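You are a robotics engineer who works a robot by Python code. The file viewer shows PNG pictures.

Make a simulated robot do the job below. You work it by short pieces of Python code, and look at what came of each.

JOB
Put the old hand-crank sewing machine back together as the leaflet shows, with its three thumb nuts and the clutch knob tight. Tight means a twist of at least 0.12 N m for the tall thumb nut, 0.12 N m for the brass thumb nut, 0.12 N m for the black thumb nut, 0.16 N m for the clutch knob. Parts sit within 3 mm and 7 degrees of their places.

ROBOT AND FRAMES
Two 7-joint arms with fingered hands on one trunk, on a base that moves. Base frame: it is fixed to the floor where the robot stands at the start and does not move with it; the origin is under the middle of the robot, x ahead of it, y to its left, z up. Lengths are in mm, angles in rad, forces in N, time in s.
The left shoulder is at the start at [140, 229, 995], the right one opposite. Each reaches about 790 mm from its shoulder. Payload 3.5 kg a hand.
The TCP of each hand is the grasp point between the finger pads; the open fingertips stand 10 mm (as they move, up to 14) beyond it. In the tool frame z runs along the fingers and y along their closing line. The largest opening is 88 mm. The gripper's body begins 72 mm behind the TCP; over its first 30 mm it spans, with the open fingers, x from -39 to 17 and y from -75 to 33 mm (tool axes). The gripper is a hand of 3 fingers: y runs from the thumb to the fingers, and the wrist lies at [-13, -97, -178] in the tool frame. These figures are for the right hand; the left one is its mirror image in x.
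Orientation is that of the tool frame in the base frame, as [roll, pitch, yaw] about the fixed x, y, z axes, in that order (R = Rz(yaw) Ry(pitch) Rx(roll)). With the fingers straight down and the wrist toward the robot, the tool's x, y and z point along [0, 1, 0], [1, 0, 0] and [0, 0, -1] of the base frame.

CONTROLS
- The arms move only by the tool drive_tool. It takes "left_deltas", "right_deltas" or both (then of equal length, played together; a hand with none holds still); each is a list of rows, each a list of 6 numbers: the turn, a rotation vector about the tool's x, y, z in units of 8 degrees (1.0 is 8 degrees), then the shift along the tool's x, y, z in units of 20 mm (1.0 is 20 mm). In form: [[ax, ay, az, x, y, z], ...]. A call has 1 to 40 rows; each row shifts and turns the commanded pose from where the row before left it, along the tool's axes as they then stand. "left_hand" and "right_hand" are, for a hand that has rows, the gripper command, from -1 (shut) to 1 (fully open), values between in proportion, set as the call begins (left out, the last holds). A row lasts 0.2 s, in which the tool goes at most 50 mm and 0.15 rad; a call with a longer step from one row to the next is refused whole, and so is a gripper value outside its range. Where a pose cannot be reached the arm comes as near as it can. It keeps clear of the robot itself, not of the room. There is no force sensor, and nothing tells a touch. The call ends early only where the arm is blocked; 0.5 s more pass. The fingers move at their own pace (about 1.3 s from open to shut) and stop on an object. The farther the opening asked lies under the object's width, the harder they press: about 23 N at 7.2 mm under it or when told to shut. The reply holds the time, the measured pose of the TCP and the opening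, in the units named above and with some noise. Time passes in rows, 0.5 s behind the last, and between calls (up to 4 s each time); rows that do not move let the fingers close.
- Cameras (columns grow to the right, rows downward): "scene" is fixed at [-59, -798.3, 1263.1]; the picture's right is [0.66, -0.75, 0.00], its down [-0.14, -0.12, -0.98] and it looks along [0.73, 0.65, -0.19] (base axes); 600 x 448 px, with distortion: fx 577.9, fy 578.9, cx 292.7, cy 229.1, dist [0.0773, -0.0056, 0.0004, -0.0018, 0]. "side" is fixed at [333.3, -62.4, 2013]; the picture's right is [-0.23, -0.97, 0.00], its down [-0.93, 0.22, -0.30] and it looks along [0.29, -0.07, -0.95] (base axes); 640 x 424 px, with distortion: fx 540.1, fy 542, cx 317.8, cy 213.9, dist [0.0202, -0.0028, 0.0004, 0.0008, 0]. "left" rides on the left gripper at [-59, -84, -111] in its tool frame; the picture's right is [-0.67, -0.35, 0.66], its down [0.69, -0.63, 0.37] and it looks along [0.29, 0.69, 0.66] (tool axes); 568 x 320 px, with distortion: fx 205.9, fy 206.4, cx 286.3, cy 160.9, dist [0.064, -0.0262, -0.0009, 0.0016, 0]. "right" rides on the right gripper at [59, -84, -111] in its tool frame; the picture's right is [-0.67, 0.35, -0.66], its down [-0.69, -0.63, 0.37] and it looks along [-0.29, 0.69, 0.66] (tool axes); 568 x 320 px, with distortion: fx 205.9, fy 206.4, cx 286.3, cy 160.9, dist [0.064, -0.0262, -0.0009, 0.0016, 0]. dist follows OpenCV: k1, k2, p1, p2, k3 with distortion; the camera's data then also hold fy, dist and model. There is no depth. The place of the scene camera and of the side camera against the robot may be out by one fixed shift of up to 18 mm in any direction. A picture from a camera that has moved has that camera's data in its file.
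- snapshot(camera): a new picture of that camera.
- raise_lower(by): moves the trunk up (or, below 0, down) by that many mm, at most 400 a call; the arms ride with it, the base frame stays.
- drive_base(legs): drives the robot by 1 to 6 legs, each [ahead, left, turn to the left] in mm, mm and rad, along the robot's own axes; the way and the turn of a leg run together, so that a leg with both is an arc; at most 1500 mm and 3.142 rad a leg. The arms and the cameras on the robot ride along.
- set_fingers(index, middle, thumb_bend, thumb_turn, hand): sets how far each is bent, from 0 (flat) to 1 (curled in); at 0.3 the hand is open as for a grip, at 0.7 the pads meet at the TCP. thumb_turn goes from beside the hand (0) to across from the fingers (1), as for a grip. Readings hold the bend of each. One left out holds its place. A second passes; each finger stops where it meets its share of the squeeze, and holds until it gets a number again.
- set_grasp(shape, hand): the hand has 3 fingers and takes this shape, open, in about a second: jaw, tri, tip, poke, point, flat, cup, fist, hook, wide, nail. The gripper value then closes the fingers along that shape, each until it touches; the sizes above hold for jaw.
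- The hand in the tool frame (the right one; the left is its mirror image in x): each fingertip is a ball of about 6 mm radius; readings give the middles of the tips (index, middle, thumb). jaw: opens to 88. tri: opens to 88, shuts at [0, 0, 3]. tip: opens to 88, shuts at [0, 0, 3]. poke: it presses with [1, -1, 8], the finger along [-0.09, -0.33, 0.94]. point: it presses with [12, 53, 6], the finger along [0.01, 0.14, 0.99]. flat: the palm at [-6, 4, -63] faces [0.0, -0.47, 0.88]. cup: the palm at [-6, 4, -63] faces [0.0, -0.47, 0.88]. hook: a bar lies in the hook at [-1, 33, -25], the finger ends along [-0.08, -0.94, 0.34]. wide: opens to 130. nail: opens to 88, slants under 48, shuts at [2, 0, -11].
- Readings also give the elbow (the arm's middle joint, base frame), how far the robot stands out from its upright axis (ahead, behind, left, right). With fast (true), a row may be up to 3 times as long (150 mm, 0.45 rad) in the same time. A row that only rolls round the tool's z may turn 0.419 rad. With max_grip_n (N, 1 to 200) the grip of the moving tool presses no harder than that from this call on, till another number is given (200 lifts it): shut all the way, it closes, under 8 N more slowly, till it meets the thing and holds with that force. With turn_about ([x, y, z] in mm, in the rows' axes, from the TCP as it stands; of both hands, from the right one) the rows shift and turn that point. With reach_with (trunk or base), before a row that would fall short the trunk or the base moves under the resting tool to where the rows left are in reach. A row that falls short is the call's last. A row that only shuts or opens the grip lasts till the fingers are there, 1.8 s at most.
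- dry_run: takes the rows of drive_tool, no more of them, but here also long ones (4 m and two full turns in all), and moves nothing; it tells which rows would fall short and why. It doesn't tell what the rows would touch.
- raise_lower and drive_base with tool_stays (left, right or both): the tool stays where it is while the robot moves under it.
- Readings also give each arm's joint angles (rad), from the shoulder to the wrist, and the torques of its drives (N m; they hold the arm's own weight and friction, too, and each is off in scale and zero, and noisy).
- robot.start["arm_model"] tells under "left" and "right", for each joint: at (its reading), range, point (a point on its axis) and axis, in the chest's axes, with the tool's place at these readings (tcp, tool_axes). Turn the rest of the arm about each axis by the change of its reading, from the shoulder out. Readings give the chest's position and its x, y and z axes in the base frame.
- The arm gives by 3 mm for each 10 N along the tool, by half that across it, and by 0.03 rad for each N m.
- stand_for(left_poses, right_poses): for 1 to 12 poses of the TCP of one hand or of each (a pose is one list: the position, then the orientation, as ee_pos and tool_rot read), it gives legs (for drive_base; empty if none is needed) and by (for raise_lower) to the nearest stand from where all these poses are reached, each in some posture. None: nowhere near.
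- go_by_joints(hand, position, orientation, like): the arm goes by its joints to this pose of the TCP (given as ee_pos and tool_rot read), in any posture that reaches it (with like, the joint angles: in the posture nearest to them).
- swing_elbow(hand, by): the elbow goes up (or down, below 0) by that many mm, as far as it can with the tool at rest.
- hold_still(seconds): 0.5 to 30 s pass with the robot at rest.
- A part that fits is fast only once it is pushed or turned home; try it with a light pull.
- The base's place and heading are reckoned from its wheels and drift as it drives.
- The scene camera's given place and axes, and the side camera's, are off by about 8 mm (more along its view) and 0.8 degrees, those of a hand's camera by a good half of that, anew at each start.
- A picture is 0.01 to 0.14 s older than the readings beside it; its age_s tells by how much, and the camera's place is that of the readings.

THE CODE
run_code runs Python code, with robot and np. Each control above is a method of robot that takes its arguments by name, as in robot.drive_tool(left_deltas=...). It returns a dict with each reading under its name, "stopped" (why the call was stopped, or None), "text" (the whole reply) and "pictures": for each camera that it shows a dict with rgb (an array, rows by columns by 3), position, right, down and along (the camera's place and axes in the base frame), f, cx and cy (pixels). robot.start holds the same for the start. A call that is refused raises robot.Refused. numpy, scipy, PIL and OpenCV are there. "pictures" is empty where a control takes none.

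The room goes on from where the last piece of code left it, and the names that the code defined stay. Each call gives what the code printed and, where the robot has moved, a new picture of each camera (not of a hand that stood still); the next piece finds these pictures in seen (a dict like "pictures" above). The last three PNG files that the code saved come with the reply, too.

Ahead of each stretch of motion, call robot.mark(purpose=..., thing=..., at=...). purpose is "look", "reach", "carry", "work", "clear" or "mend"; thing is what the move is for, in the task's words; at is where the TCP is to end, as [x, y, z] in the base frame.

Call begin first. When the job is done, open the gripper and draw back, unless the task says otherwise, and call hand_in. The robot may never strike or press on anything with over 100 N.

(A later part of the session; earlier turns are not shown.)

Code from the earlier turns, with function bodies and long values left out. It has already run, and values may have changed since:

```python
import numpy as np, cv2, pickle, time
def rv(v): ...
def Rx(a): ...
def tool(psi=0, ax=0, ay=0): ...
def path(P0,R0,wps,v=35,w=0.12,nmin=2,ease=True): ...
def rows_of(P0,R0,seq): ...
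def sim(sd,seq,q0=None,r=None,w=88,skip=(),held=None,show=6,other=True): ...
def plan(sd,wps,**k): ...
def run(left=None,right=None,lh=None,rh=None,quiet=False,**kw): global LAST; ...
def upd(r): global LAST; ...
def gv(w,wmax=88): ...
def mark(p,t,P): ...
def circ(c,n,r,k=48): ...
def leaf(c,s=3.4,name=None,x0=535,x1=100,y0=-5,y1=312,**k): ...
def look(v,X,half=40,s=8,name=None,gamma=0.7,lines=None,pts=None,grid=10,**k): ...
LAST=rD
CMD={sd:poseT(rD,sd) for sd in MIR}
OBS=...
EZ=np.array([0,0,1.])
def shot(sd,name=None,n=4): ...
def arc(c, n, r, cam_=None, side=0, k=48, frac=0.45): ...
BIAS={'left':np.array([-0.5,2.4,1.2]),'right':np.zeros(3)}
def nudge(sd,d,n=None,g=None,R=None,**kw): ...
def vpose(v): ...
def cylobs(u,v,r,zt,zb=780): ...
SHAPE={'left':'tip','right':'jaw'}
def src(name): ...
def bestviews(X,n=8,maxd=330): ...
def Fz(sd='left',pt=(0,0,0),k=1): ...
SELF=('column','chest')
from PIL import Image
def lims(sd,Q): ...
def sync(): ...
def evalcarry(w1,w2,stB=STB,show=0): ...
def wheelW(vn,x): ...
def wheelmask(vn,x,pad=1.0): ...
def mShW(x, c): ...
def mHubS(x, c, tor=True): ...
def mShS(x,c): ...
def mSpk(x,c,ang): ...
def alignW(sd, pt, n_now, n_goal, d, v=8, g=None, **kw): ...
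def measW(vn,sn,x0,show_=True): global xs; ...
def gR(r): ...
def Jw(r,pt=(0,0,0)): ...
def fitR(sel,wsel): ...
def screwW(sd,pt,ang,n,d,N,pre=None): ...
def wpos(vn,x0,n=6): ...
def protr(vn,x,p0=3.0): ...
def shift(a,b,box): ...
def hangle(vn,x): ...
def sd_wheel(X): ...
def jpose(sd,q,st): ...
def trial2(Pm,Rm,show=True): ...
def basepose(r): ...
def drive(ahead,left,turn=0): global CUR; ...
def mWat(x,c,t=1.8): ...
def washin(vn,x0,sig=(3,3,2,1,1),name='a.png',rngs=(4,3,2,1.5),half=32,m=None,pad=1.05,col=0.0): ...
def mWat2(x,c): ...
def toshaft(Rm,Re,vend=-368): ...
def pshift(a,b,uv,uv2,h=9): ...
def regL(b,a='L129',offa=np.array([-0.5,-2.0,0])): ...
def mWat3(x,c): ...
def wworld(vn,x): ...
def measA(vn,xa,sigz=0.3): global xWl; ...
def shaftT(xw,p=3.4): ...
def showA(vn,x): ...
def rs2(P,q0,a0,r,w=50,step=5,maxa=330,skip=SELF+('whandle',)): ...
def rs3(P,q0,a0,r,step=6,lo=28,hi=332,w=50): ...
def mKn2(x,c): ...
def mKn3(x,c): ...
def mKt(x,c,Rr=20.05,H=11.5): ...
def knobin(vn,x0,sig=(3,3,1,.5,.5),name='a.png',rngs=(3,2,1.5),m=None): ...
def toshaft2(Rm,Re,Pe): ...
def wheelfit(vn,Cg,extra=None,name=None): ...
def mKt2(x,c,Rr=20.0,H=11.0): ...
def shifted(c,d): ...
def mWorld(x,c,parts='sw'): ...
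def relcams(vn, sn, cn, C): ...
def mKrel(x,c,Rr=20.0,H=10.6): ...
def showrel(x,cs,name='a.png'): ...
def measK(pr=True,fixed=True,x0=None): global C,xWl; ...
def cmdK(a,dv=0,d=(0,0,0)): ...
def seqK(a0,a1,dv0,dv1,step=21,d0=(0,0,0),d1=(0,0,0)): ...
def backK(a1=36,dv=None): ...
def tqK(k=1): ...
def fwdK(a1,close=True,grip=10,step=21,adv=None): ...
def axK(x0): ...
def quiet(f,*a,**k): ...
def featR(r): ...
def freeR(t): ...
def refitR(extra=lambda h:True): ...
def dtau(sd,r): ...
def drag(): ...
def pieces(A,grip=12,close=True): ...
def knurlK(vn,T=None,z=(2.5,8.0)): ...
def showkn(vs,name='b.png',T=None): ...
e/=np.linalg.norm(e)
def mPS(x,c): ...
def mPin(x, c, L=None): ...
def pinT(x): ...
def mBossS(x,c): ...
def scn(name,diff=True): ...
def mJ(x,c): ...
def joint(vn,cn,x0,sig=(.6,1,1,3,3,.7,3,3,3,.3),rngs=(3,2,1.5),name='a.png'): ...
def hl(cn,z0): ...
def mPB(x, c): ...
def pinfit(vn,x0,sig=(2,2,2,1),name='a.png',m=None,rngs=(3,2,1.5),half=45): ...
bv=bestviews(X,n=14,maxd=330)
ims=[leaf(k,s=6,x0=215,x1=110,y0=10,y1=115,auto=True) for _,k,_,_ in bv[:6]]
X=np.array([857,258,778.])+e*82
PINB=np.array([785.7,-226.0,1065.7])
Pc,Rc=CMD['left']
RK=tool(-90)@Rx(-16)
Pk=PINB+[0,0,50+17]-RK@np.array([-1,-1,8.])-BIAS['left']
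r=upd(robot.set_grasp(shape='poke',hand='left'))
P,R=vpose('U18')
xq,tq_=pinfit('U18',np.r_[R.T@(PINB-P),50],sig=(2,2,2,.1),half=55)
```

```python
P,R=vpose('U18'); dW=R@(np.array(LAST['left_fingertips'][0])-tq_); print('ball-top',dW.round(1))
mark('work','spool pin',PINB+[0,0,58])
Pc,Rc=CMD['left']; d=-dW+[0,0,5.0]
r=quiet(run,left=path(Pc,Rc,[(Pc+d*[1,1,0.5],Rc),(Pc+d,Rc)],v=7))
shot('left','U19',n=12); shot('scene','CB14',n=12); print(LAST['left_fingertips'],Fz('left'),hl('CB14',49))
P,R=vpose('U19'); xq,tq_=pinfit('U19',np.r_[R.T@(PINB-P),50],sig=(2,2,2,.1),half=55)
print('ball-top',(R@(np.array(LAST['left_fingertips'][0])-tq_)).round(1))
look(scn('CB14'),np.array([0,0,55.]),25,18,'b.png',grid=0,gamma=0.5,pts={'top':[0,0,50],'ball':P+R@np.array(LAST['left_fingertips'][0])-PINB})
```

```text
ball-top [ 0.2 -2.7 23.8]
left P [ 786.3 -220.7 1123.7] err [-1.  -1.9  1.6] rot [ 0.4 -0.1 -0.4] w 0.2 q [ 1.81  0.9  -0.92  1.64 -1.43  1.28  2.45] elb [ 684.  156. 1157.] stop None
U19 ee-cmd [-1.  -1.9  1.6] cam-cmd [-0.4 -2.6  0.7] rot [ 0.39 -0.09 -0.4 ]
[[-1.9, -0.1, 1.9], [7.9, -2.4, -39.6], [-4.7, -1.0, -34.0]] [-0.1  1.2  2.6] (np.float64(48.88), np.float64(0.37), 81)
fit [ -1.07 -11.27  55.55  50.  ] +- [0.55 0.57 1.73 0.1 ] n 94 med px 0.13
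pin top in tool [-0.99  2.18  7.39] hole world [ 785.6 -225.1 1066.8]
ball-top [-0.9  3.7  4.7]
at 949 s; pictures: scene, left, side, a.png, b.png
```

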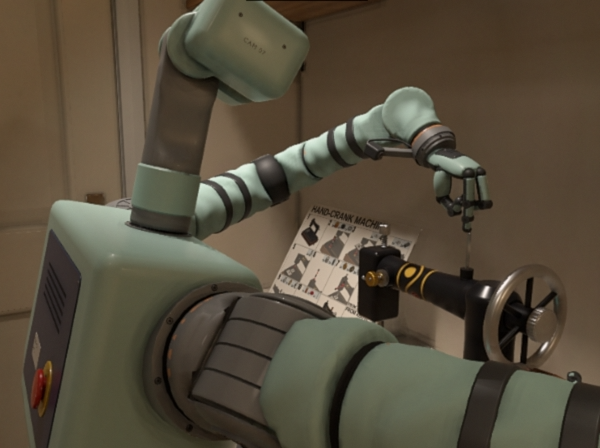

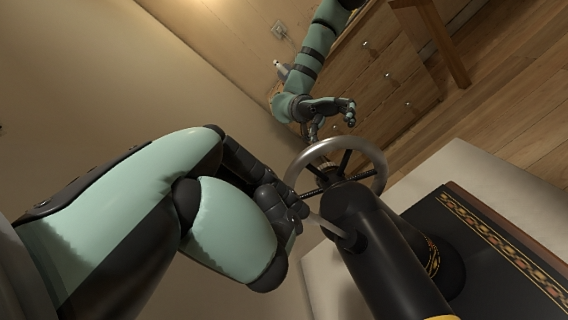

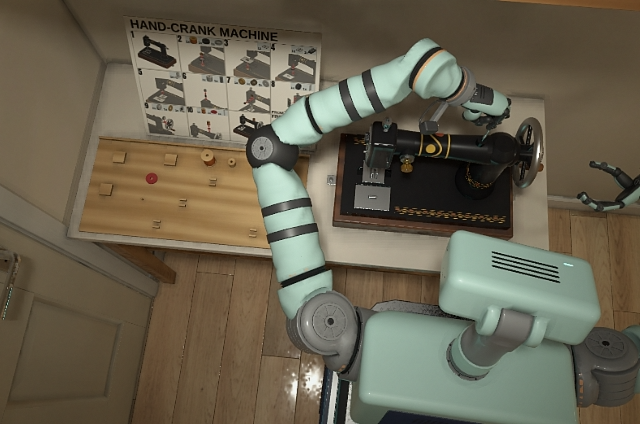

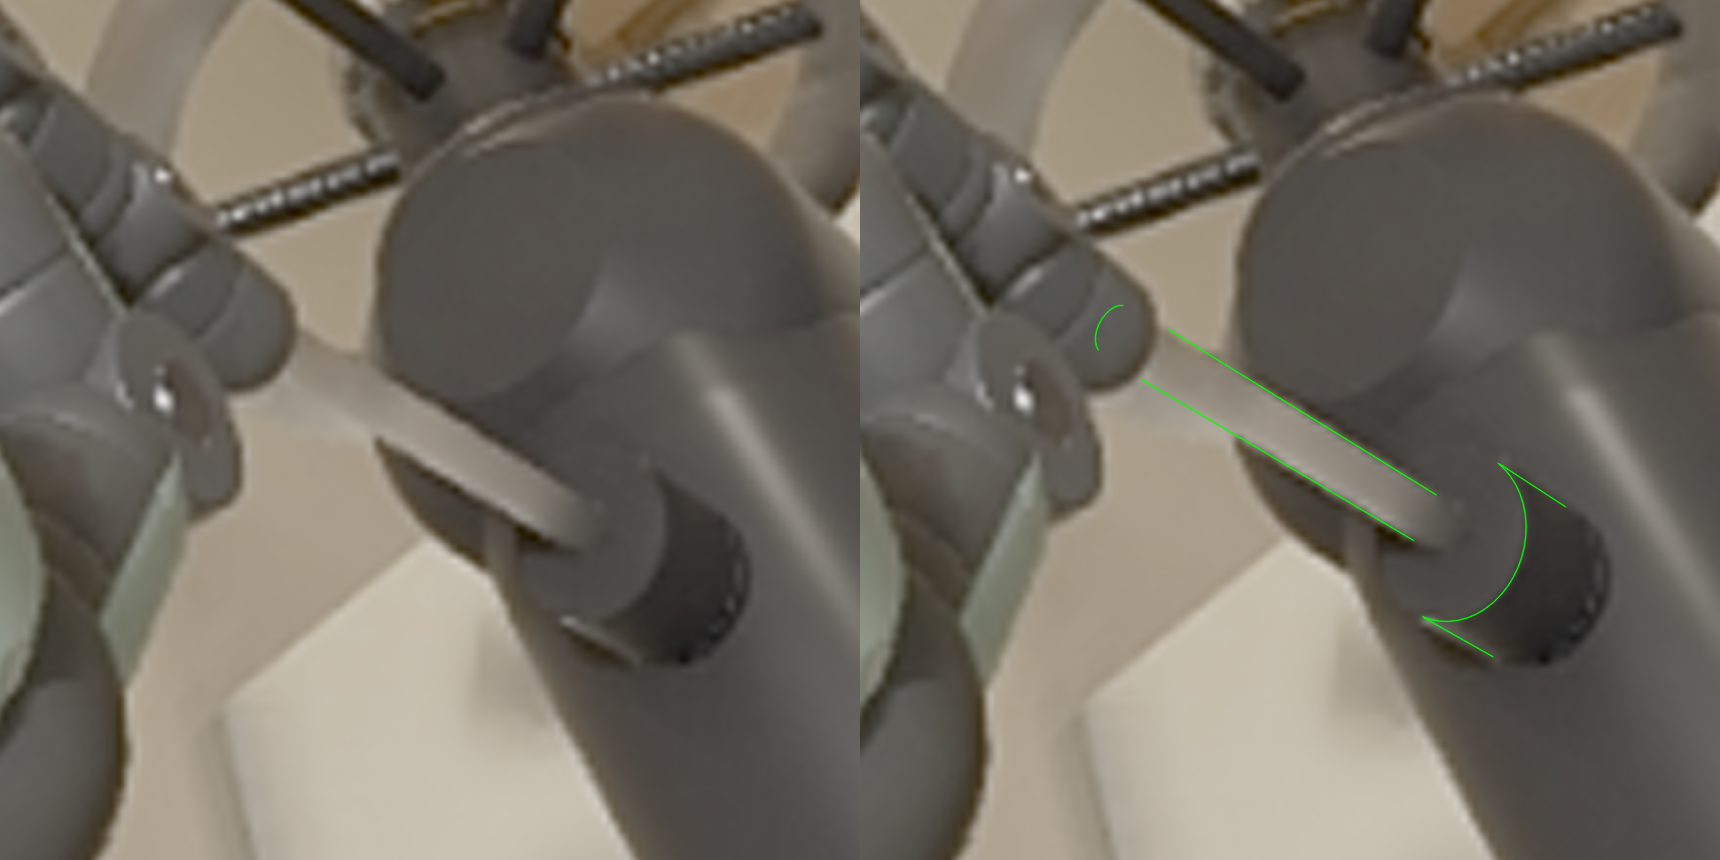

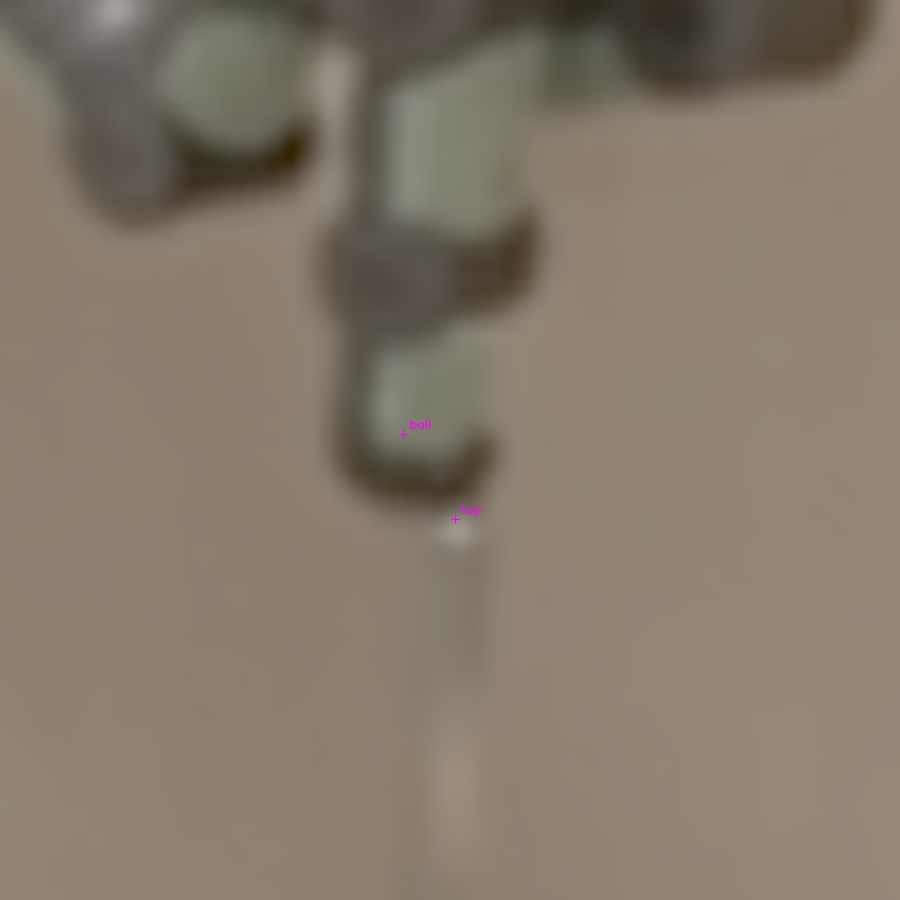

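```python
Pc,Rc=CMD['left']
r=quiet(run,left=[(Pc+np.array(d),Rc) for d in ([0.3,-0.8,3.5],[0.8,-2.9,3.5],[0.8,-2.9,0.5],[0.8,-2.9,-1.5])])
shot('left','U20',n=12); shot('scene','CB15',n=12); print(LAST['left_fingertips'],Fz('left'),hl('CB15',49))
P,R=vpose('U20'); xq,tq_=pinfit('U20',np.r_[R.T@(PINB-P),50],sig=(2,2,2,.1),half=55)
print('ball-top',(R@(np.array(LAST['left_fingertips'][0])-tq_)).round(1))
look(scn('CB15'),np.array([0,0,55.]),25,18,'b.png',grid=0,gamma=0.5,pts={'top':[0,0,50],'ball':P+R@np.array(LAST['left_fingertips'][0])-PINB})
```

```text
left P [ 786.9 -223.9 1123.1] err [-1.2 -2.2  2.5] rot [ 0.4 -0.1 -0.4] w 0.2 q [ 1.81  0.89 -0.92  1.63 -1.44  1.28  2.45] elb [ 690.  157. 1152.] stop None
U20 ee-cmd [-1.2 -2.2  2.5] cam-cmd [-1.3 -3.6  1.4] rot [ 0.4  -0.04 -0.33]
[[-1.9, -0.1, 1.9], [7.9, -2.4, -39.6], [-4.7, -1.0, -34.0]] [ 0.3 -0.5  2.3] (np.float64(56.1), np.float64(-2.47), 57)
fit [ -1.32 -13.67  54.65  50.  ] +- [0.54 0.54 1.7  0.1 ] n 95 med px 0.16
pin top in tool [-1.29 -0.22  6.5 ] hole world [ 785.5 -226.1 1066.2]
ball-top [-0.6  1.1  4.5]
at 951 s; pictures: scene, left, side, a.png, b.png
```

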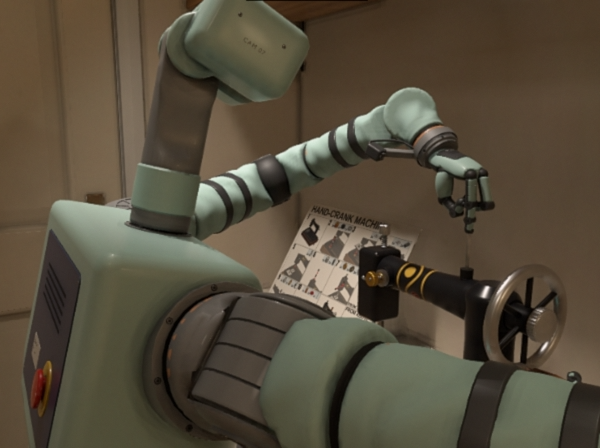

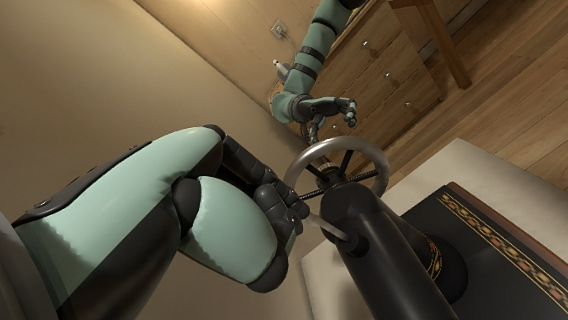

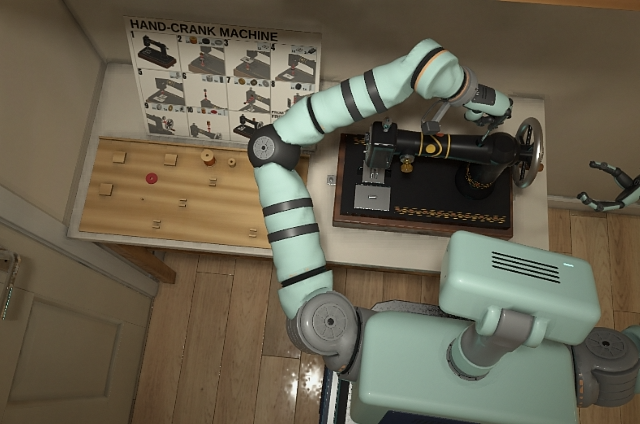

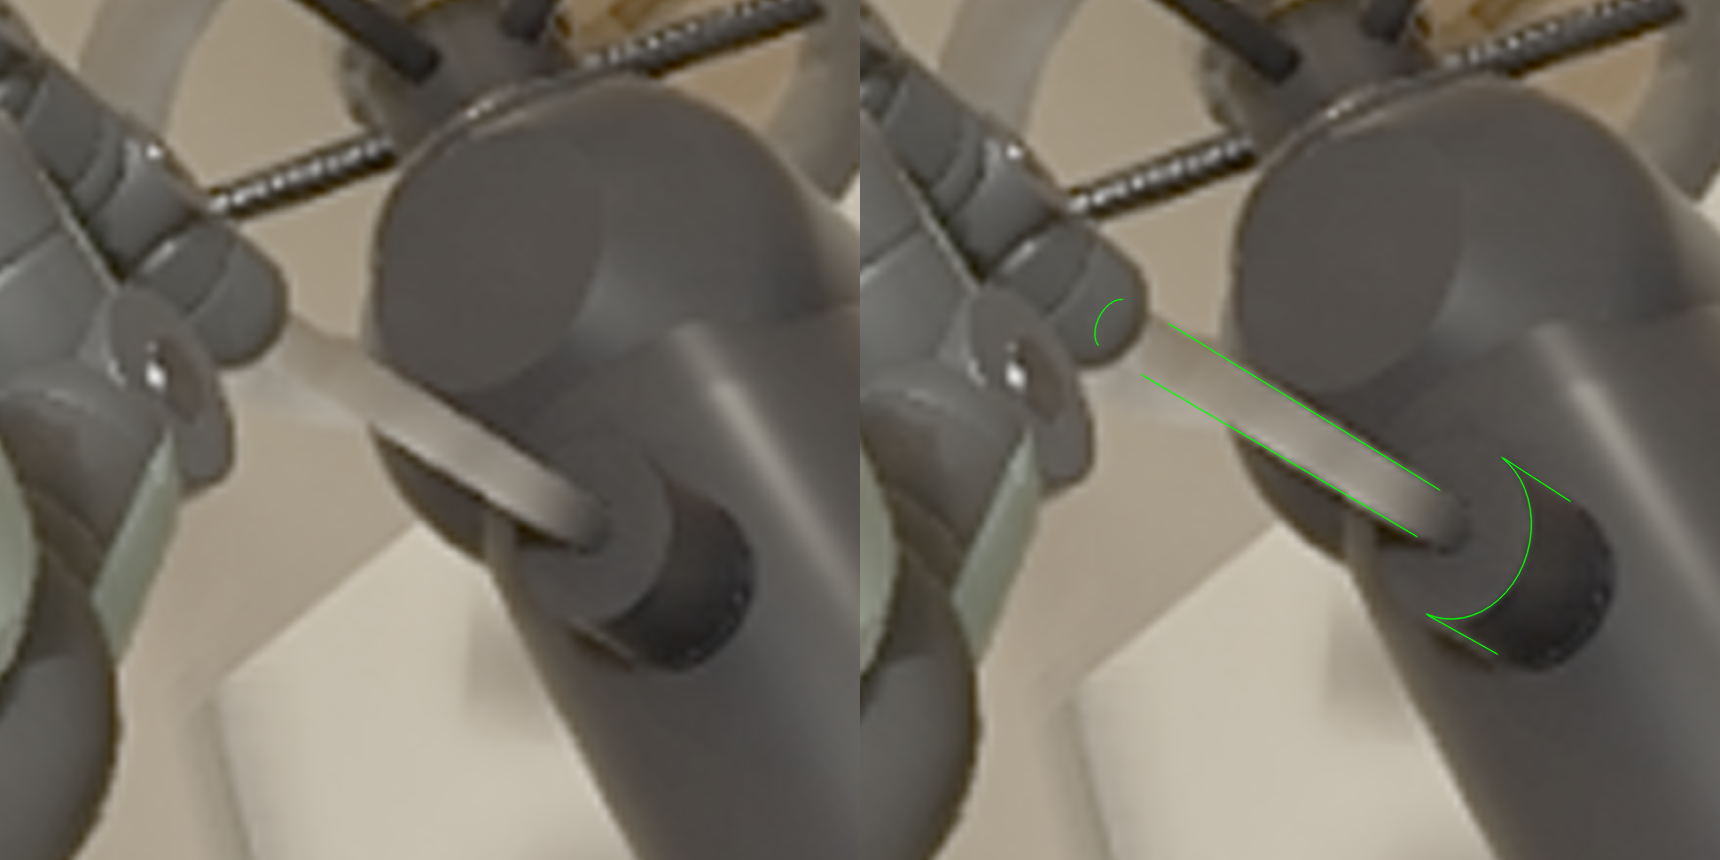

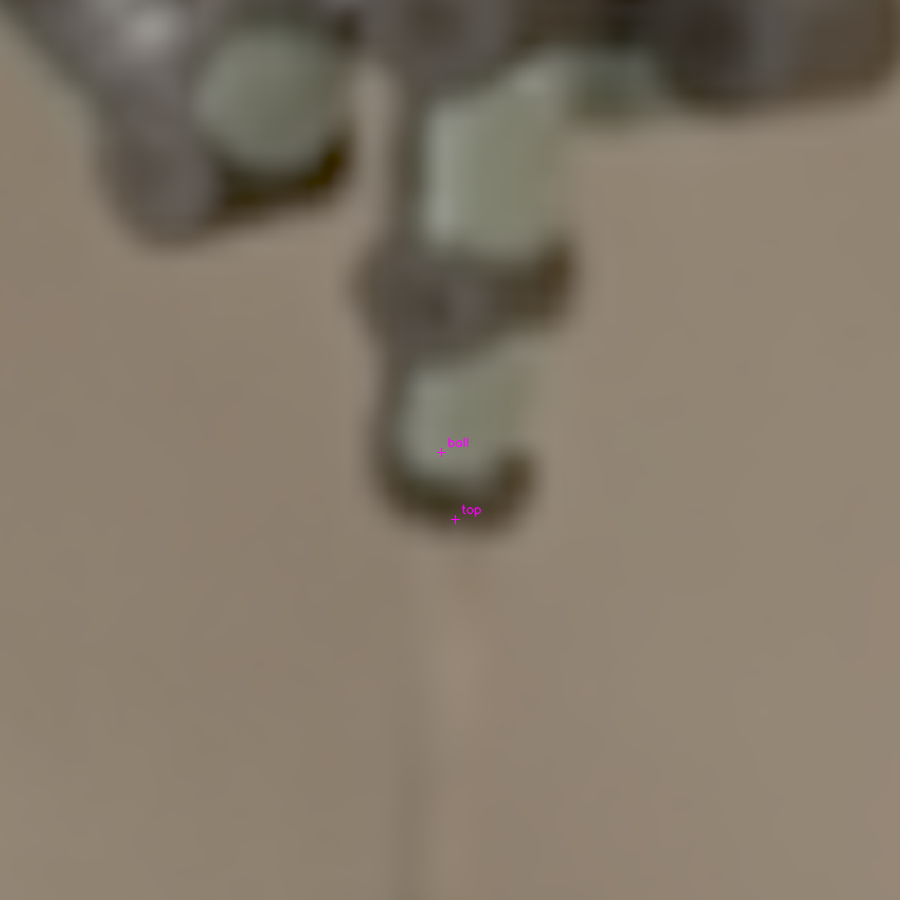

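```python
r=quiet(nudge,'left',[0,0,-7],n=3)
F=Fz('left'); print(LAST['left_fingertips'],F)
T=np.array(LAST['left_fingertips'][0])
if F[2]>8 and np.abs(F[:2]).max()<6 and np.linalg.norm(T-[-1.9,-0.1,1.9])<3.5:
    r=quiet(nudge,'left',[0,0,-6],n=3); F=Fz('left'); print(LAST['left_fingertips'],F)
shot('left','U21',n=12); shot('scene','CB16',n=12)
P,R=vpose('U21'); xq,tq_=pinfit('U21',np.r_[R.T@(PINB-P),50],sig=(2,2,2,.1),half=55)
print('ball-top',(R@(np.array(LAST['left_fingertips'][0])-tq_)).round(1))
look(scn('CB16'),np.array([0,0,55.]),25,18,'b.png',grid=0,gamma=0.5,pts={'top':[0,0,50],'ball':P+R@np.array(LAST['left_fingertips'][0])-PINB})
```

```text
left P [ 786.5 -225.  1120.7] err [-1.6 -3.3  7.1] rot [ 0.2 -0.1 -0.4] w 0.2 q [ 1.8   0.89 -0.92  1.63 -1.44  1.27  2.45] elb [ 686.  159. 1152.] stop None
[[-1.4, -0.5, 2.0], [7.9, -2.4, -39.6], [-4.7, -1.0, -34.0]] [ 0.   0.1 14.7]
left P [ 786.  -224.1 1120.3] err [-2.1 -2.4 12.7] rot [ 0.1 -0.2 -0.3] w 0.2 q [ 1.8   0.89 -0.92  1.64 -1.44  1.27  2.44] elb [ 688.  160. 1152.] stop None
[[-2.4, -2.4, 0.5], [7.9, -2.4, -39.6], [-4.7, -1.0, -34.0]] [ 0.3  0.8 26.4]
U21 ee-cmd [-2.1 -2.4 12.7] cam-cmd [-2.9 -1.9 11.1] rot [ 0.1  -0.28 -0.28]
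fit [ -0.02 -12.55  51.38  50.  ] +- [0.56 0.56 1.71 0.1 ] n 86 med px 0.25
pin top in tool [0.22 1.14 3.29] hole world [ 785.8 -225.9 1066.7]
ball-top [-2.6  4.2  1.7]
at 952 s; pictures: scene, side, a.png, b.png
```

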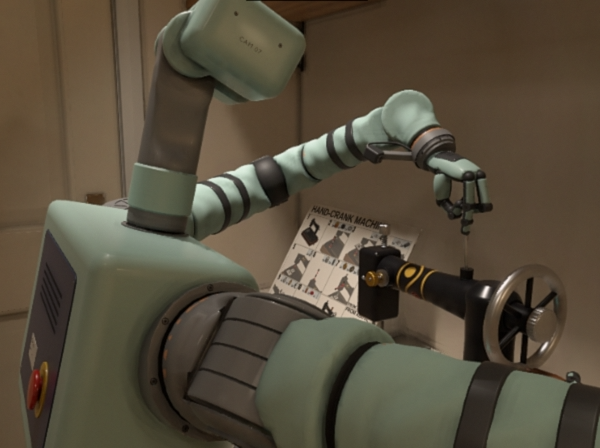

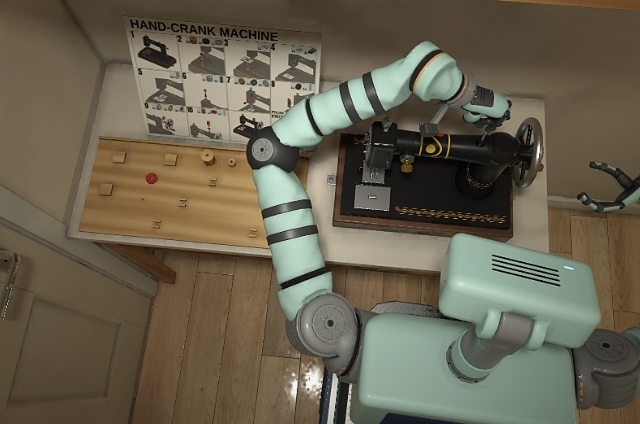

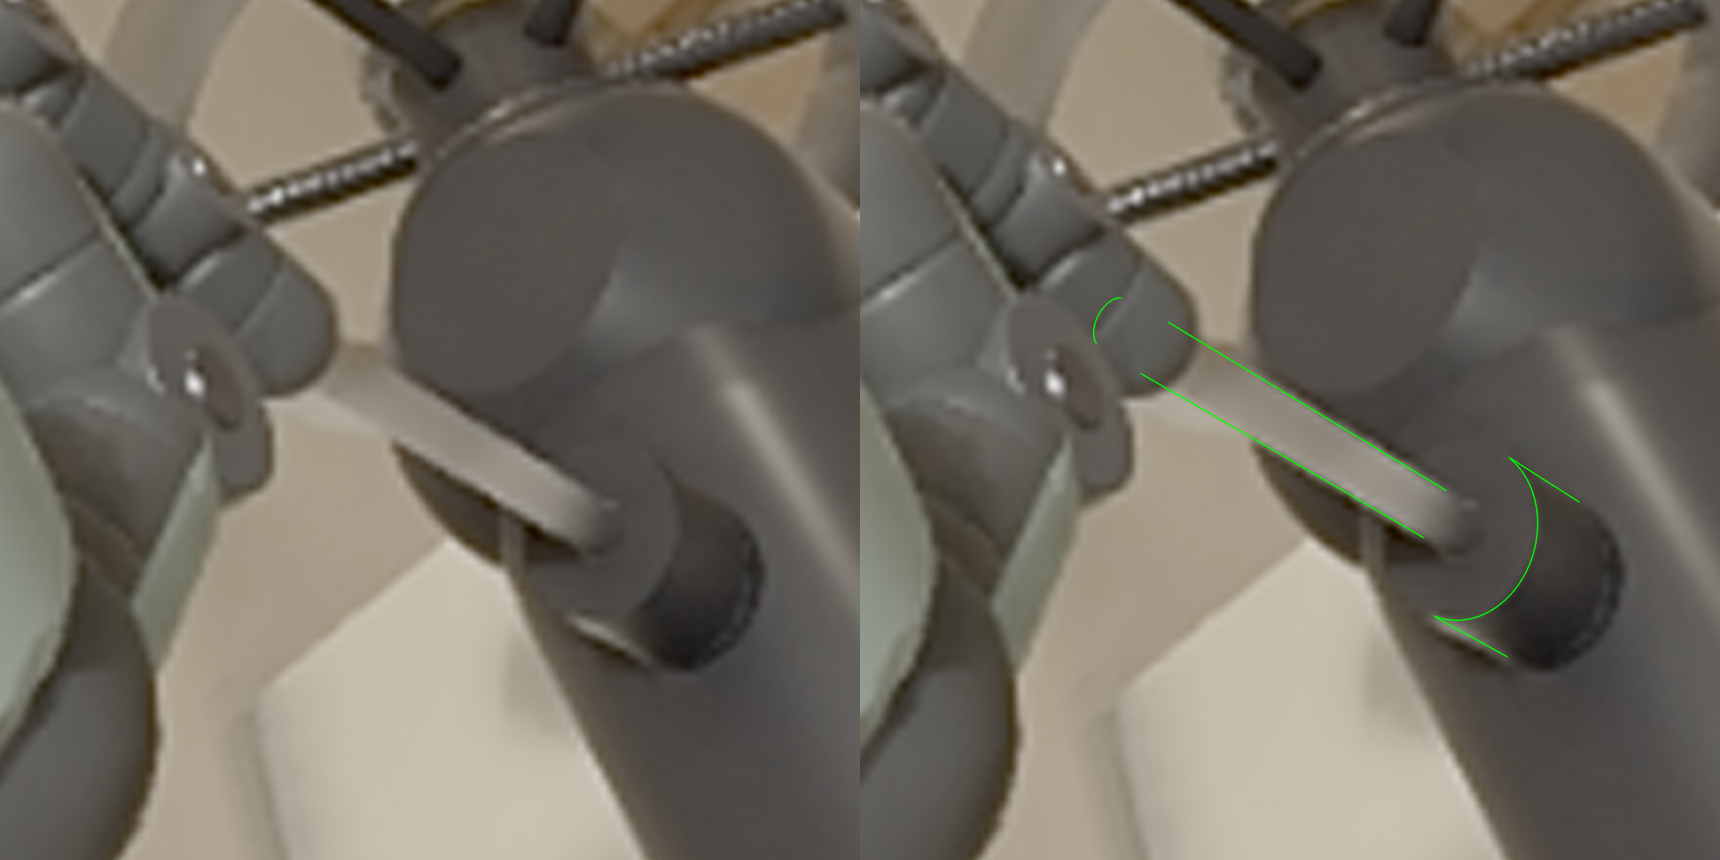

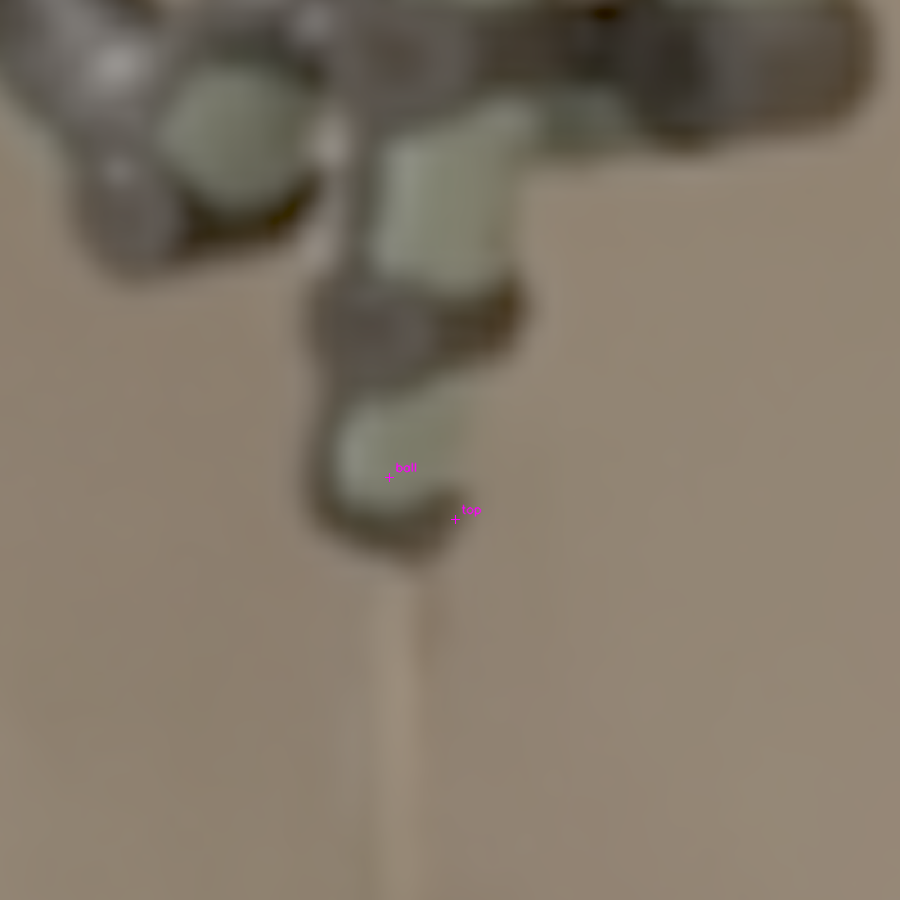

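```python
mark('clear','spool pin',PINB+[0,10,90])
Pc,Rc=CMD['left']
r=quiet(run,left=[(Pc+np.array(d),Rc) for d in ([0.3,-0.3,5],[0.5,-0.5,11],[0.5,-0.5,18],[0,3,30],[-1,10,42])])
shot('left','U22',n=12); shot('scene','CB17',n=16); print(LAST['left_fingertips'],Fz('left'),hl('CB17',49))
P,R=vpose('U22'); xq,tq_=pinfit('U22',np.r_[R.T@(PINB-P),50],sig=(2,2,2,.5),half=45)
look(scn('CB17'),np.array([0,0,30.]),28,16,'b.png',grid=0,gamma=0.5,pts={'top':[0,0,50]})
```

```text
left P [ 787.  -215.8 1149.9] err [-0.1 -4.1  0.3] rot [ 0.4 -0.  -0.3] w 0.2 q [ 1.86  0.91 -0.9   1.59 -1.41  1.34  2.42] elb [ 683.  157. 1172.] stop None
U22 ee-cmd [-0.1 -4.1  0.3] cam-cmd [-1.6 -4.8  1. ] rot [ 0.43  0.07 -0.31]
[[-2.0, -0.7, 1.4], [7.9, -2.4, -39.6], [-5.1, -2.9, -33.7]] [0.1 0.8 0.3] (np.float64(49.42), np.float64(-1.0), 157)
fit [ -0.63 -12.92  83.93  49.94] +- [0.49 0.48 1.75 0.5 ] n 102 med px 0.23
pin top in tool [-0.7   0.48 35.83] hole world [ 785.5 -226.3 1065.9]
at 954 s; pictures: scene, left, side, a.png, b.png
```

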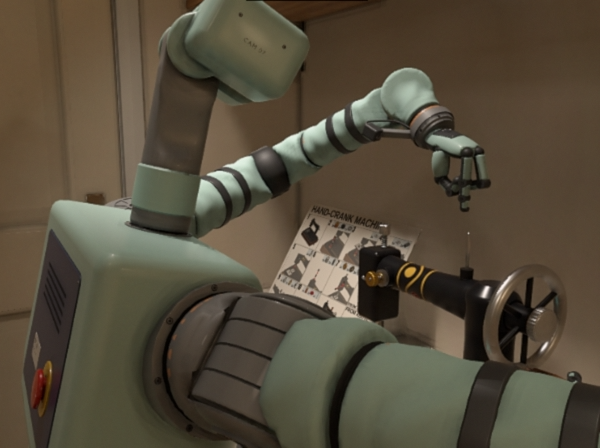

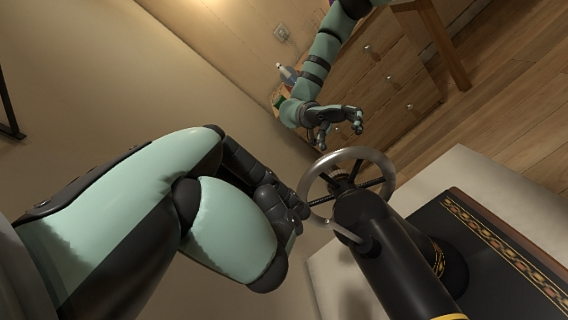

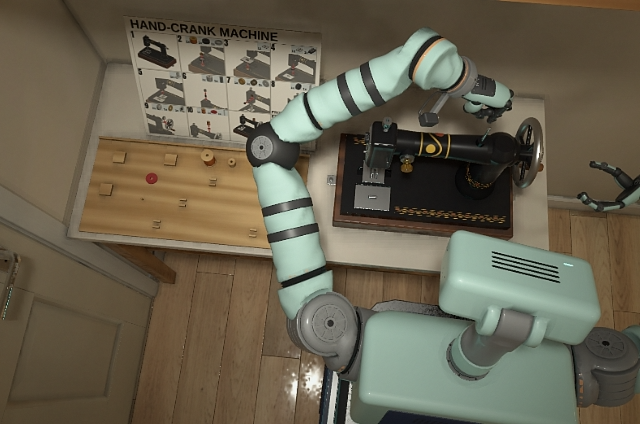

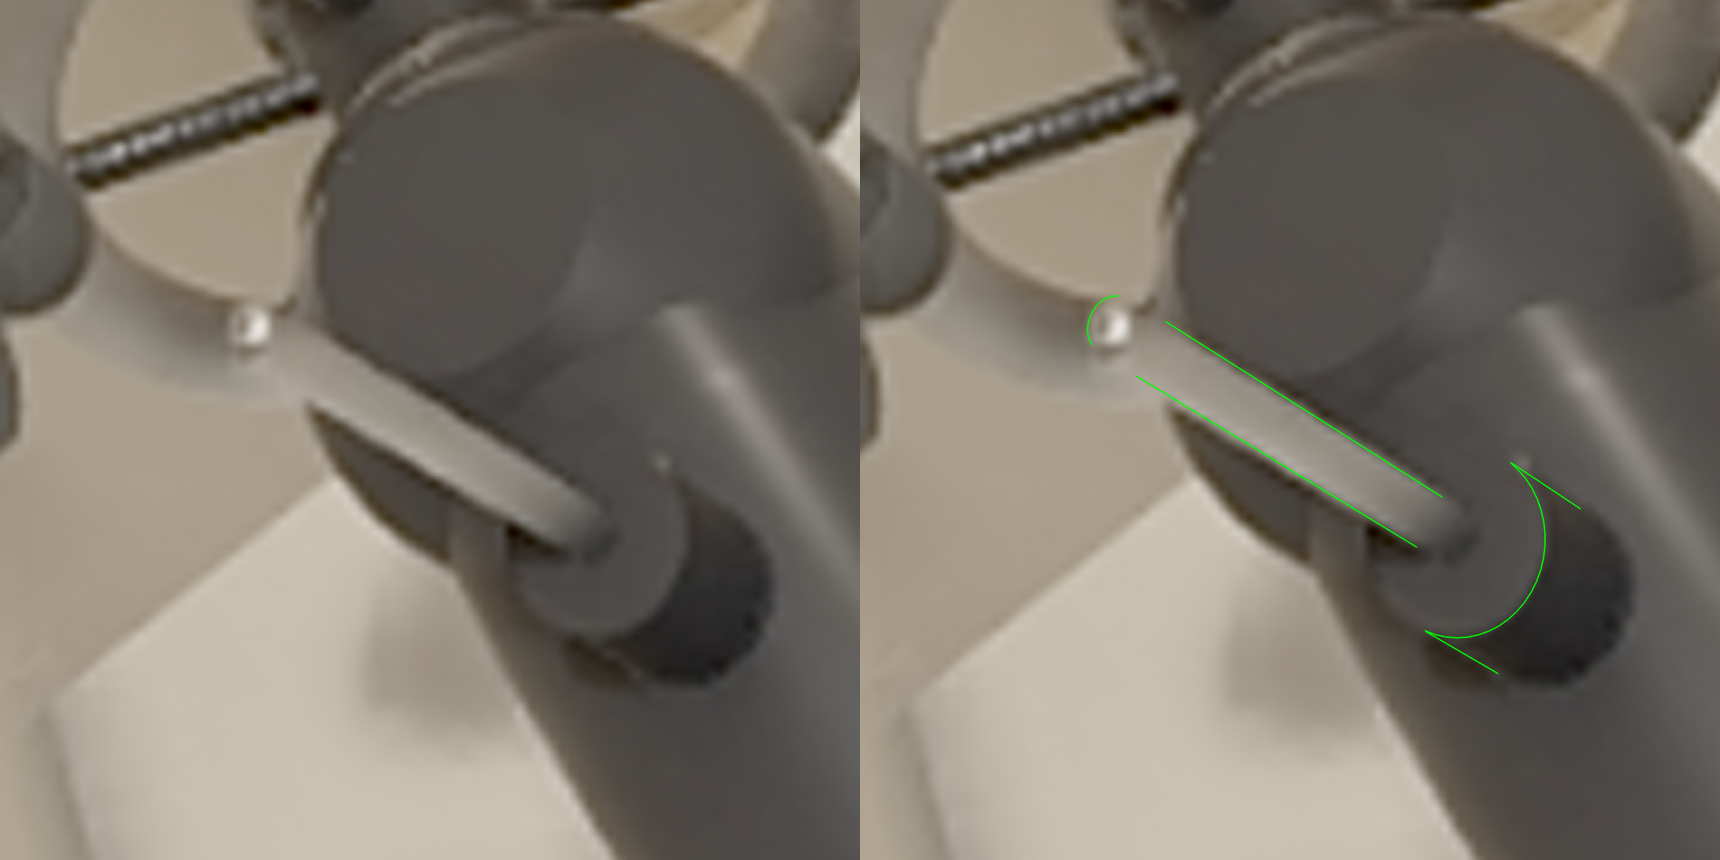

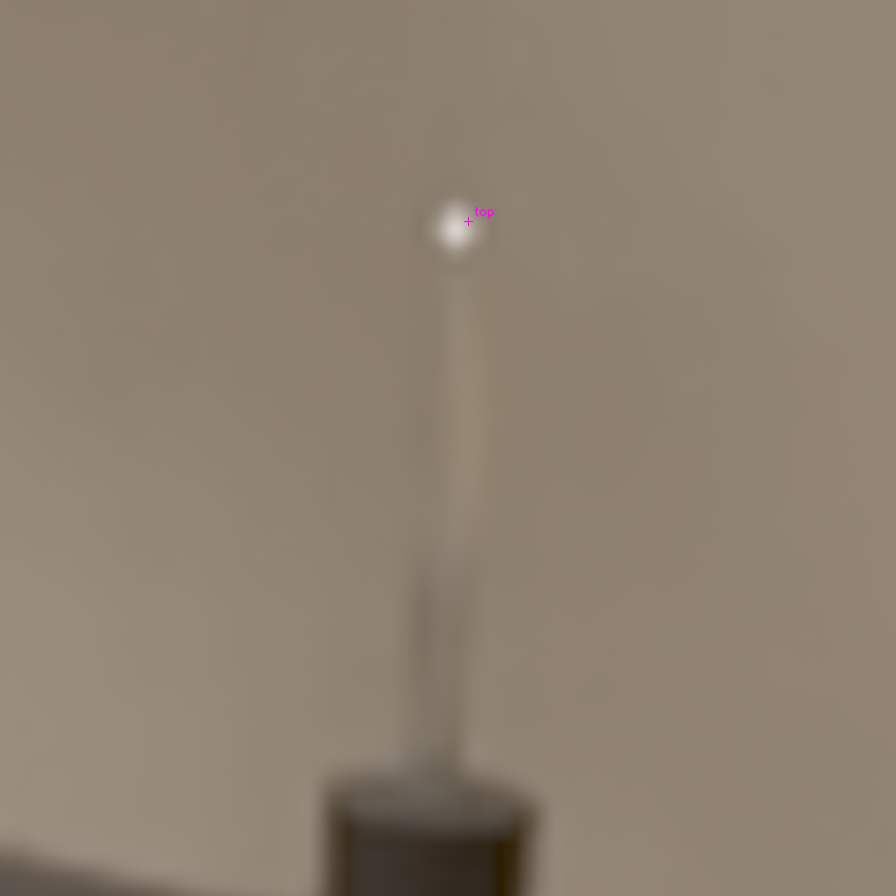

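```python
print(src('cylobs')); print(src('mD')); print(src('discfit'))
OBS['spin']=cylobs(PINB[0],PINB[1],3,PINB[2]+50) if False else OBS['boss']
FE=np.array([751.5,486.5,790.6]); RF=tool(-35)
wF=[((778,-50,1160),tool(-80)@Rx(-9)),((762,240,1020),tool(-52)@Rx(-2)),(FE+[0,-14,62],RF),(FE+[0,0,16]-RF@[-0.5,-1,0],RF)]
BIAS['left']=np.array([-1.2,-3.6,1.5])
sF=plan('left',[(np.array(p,float)-BIAS['left'],r) for p,r in wF],v=36,w=0.1)
q,wo,Q=sim('left',[(P+BIAS['left'],R) for P,R in sF],w=40,skip=tuple(SELF),show=6); print(lims('left',Q),len(sF))
print(robot.dry_run(left_deltas=rows_of(*CMD['left'],sF+[(sF[-1][0]-[0,0,28],RF)]))['text'][:60])
```

```text
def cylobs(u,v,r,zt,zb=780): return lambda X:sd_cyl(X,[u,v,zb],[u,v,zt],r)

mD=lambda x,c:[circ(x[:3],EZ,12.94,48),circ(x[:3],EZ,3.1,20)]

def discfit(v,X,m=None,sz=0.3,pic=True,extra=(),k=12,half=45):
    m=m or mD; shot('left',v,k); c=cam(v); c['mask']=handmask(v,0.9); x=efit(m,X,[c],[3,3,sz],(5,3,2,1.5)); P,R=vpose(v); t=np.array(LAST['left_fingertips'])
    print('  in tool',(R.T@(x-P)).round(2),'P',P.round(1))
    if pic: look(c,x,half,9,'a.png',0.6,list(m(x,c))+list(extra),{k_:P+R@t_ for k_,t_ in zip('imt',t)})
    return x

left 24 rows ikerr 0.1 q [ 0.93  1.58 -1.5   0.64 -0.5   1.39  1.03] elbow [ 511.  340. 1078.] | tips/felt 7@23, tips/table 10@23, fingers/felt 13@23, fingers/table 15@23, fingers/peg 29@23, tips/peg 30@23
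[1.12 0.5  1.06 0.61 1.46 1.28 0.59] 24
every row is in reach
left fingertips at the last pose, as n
at 954 s; pictures: scene, side
```

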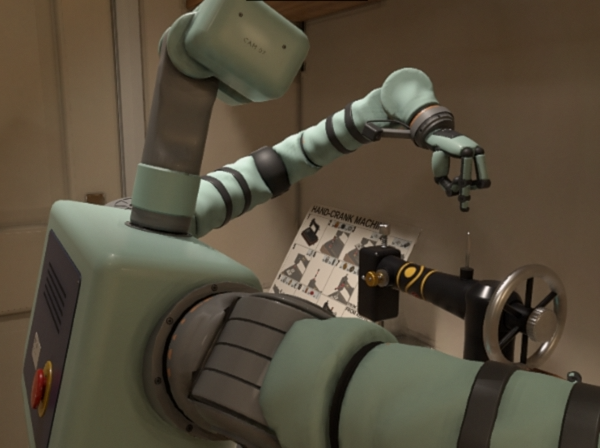

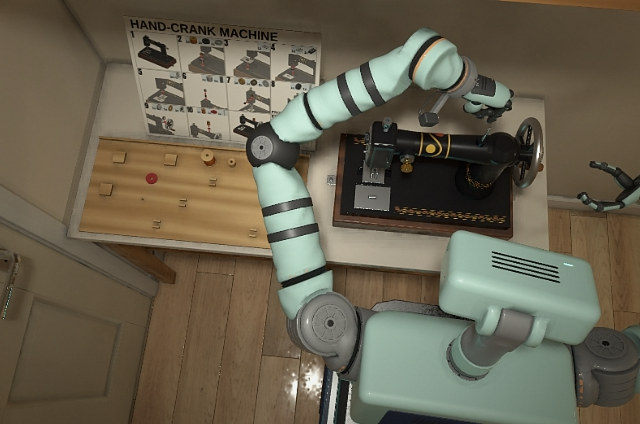

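```python
OBS['spin']=cylobs(PINB[0],PINB[1],3,PINB[2]+50,1060)
mark('reach','red felt',FE+[0,0,-8])
r=upd(robot.set_grasp(shape='nail',hand='left')); SHAPE['left']='nail'
r=quiet(run,left=sF,lh=gv(39),max_grip_n=40)
shot('left','V0',n=12); shot('scene','CB18',n=16); print(LAST['left_fingertips'],Fz('left'),hl('CB18',49))
def mF(x,c):
    n=rv(np.radians([x[3],x[4],0]))@EZ; a=np.array(x[:3]); R_,T_,rh=x[5:8]
    return [circ(a,n,R_,48),arc(a+n*T_,n,R_,c,1,frac=0.33),circ(a,n,rh,20)]
P,R=vpose('V0'); n0=R.T@-EZ; t0=np.degrees([-n0[1],n0[0]])
xf=washin('V0',np.r_[R.T@(FE-P),t0,14.3,2.6,3.0],(4,4,.6,.2,.2,.4,.6,.5),'a.png',(6,4,2,1.5),half=32,m=mF)
print('felt world',P+R@xf[:3])
```

```text
left P [753.3 485.1 807.1] err [-0.5 -4.9  2. ] rot [ 0.4  0.3 -0.1] w 39.6 q [ 0.92  1.62 -1.48  0.71 -0.5   1.34  1.06] elb [ 506.  343. 1087.] stop None
V0 ee-cmd [-0.5 -4.9  2. ] cam-cmd [ 0.5 -4.   2.2] rot [ 0.35  0.23 -0.16]
[[-1.2, 26.2, -10.2], [7.1, -2.4, -39.4], [0.6, -25.9, -10.7]] [ 0.3  0.  -0.2] (np.float64(49.46), np.float64(-1.01), 157)
fit [-0.71 -2.06 16.68 -0.38 -0.16 14.04  2.32  2.95] +- [0.3  0.35 0.59 0.2  0.2  0.14 0.37 0.15] n 76 med px 0.11
felt world [751.65 486.21 790.53]
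at 961 s; pictures: scene, left, side, a.png
```

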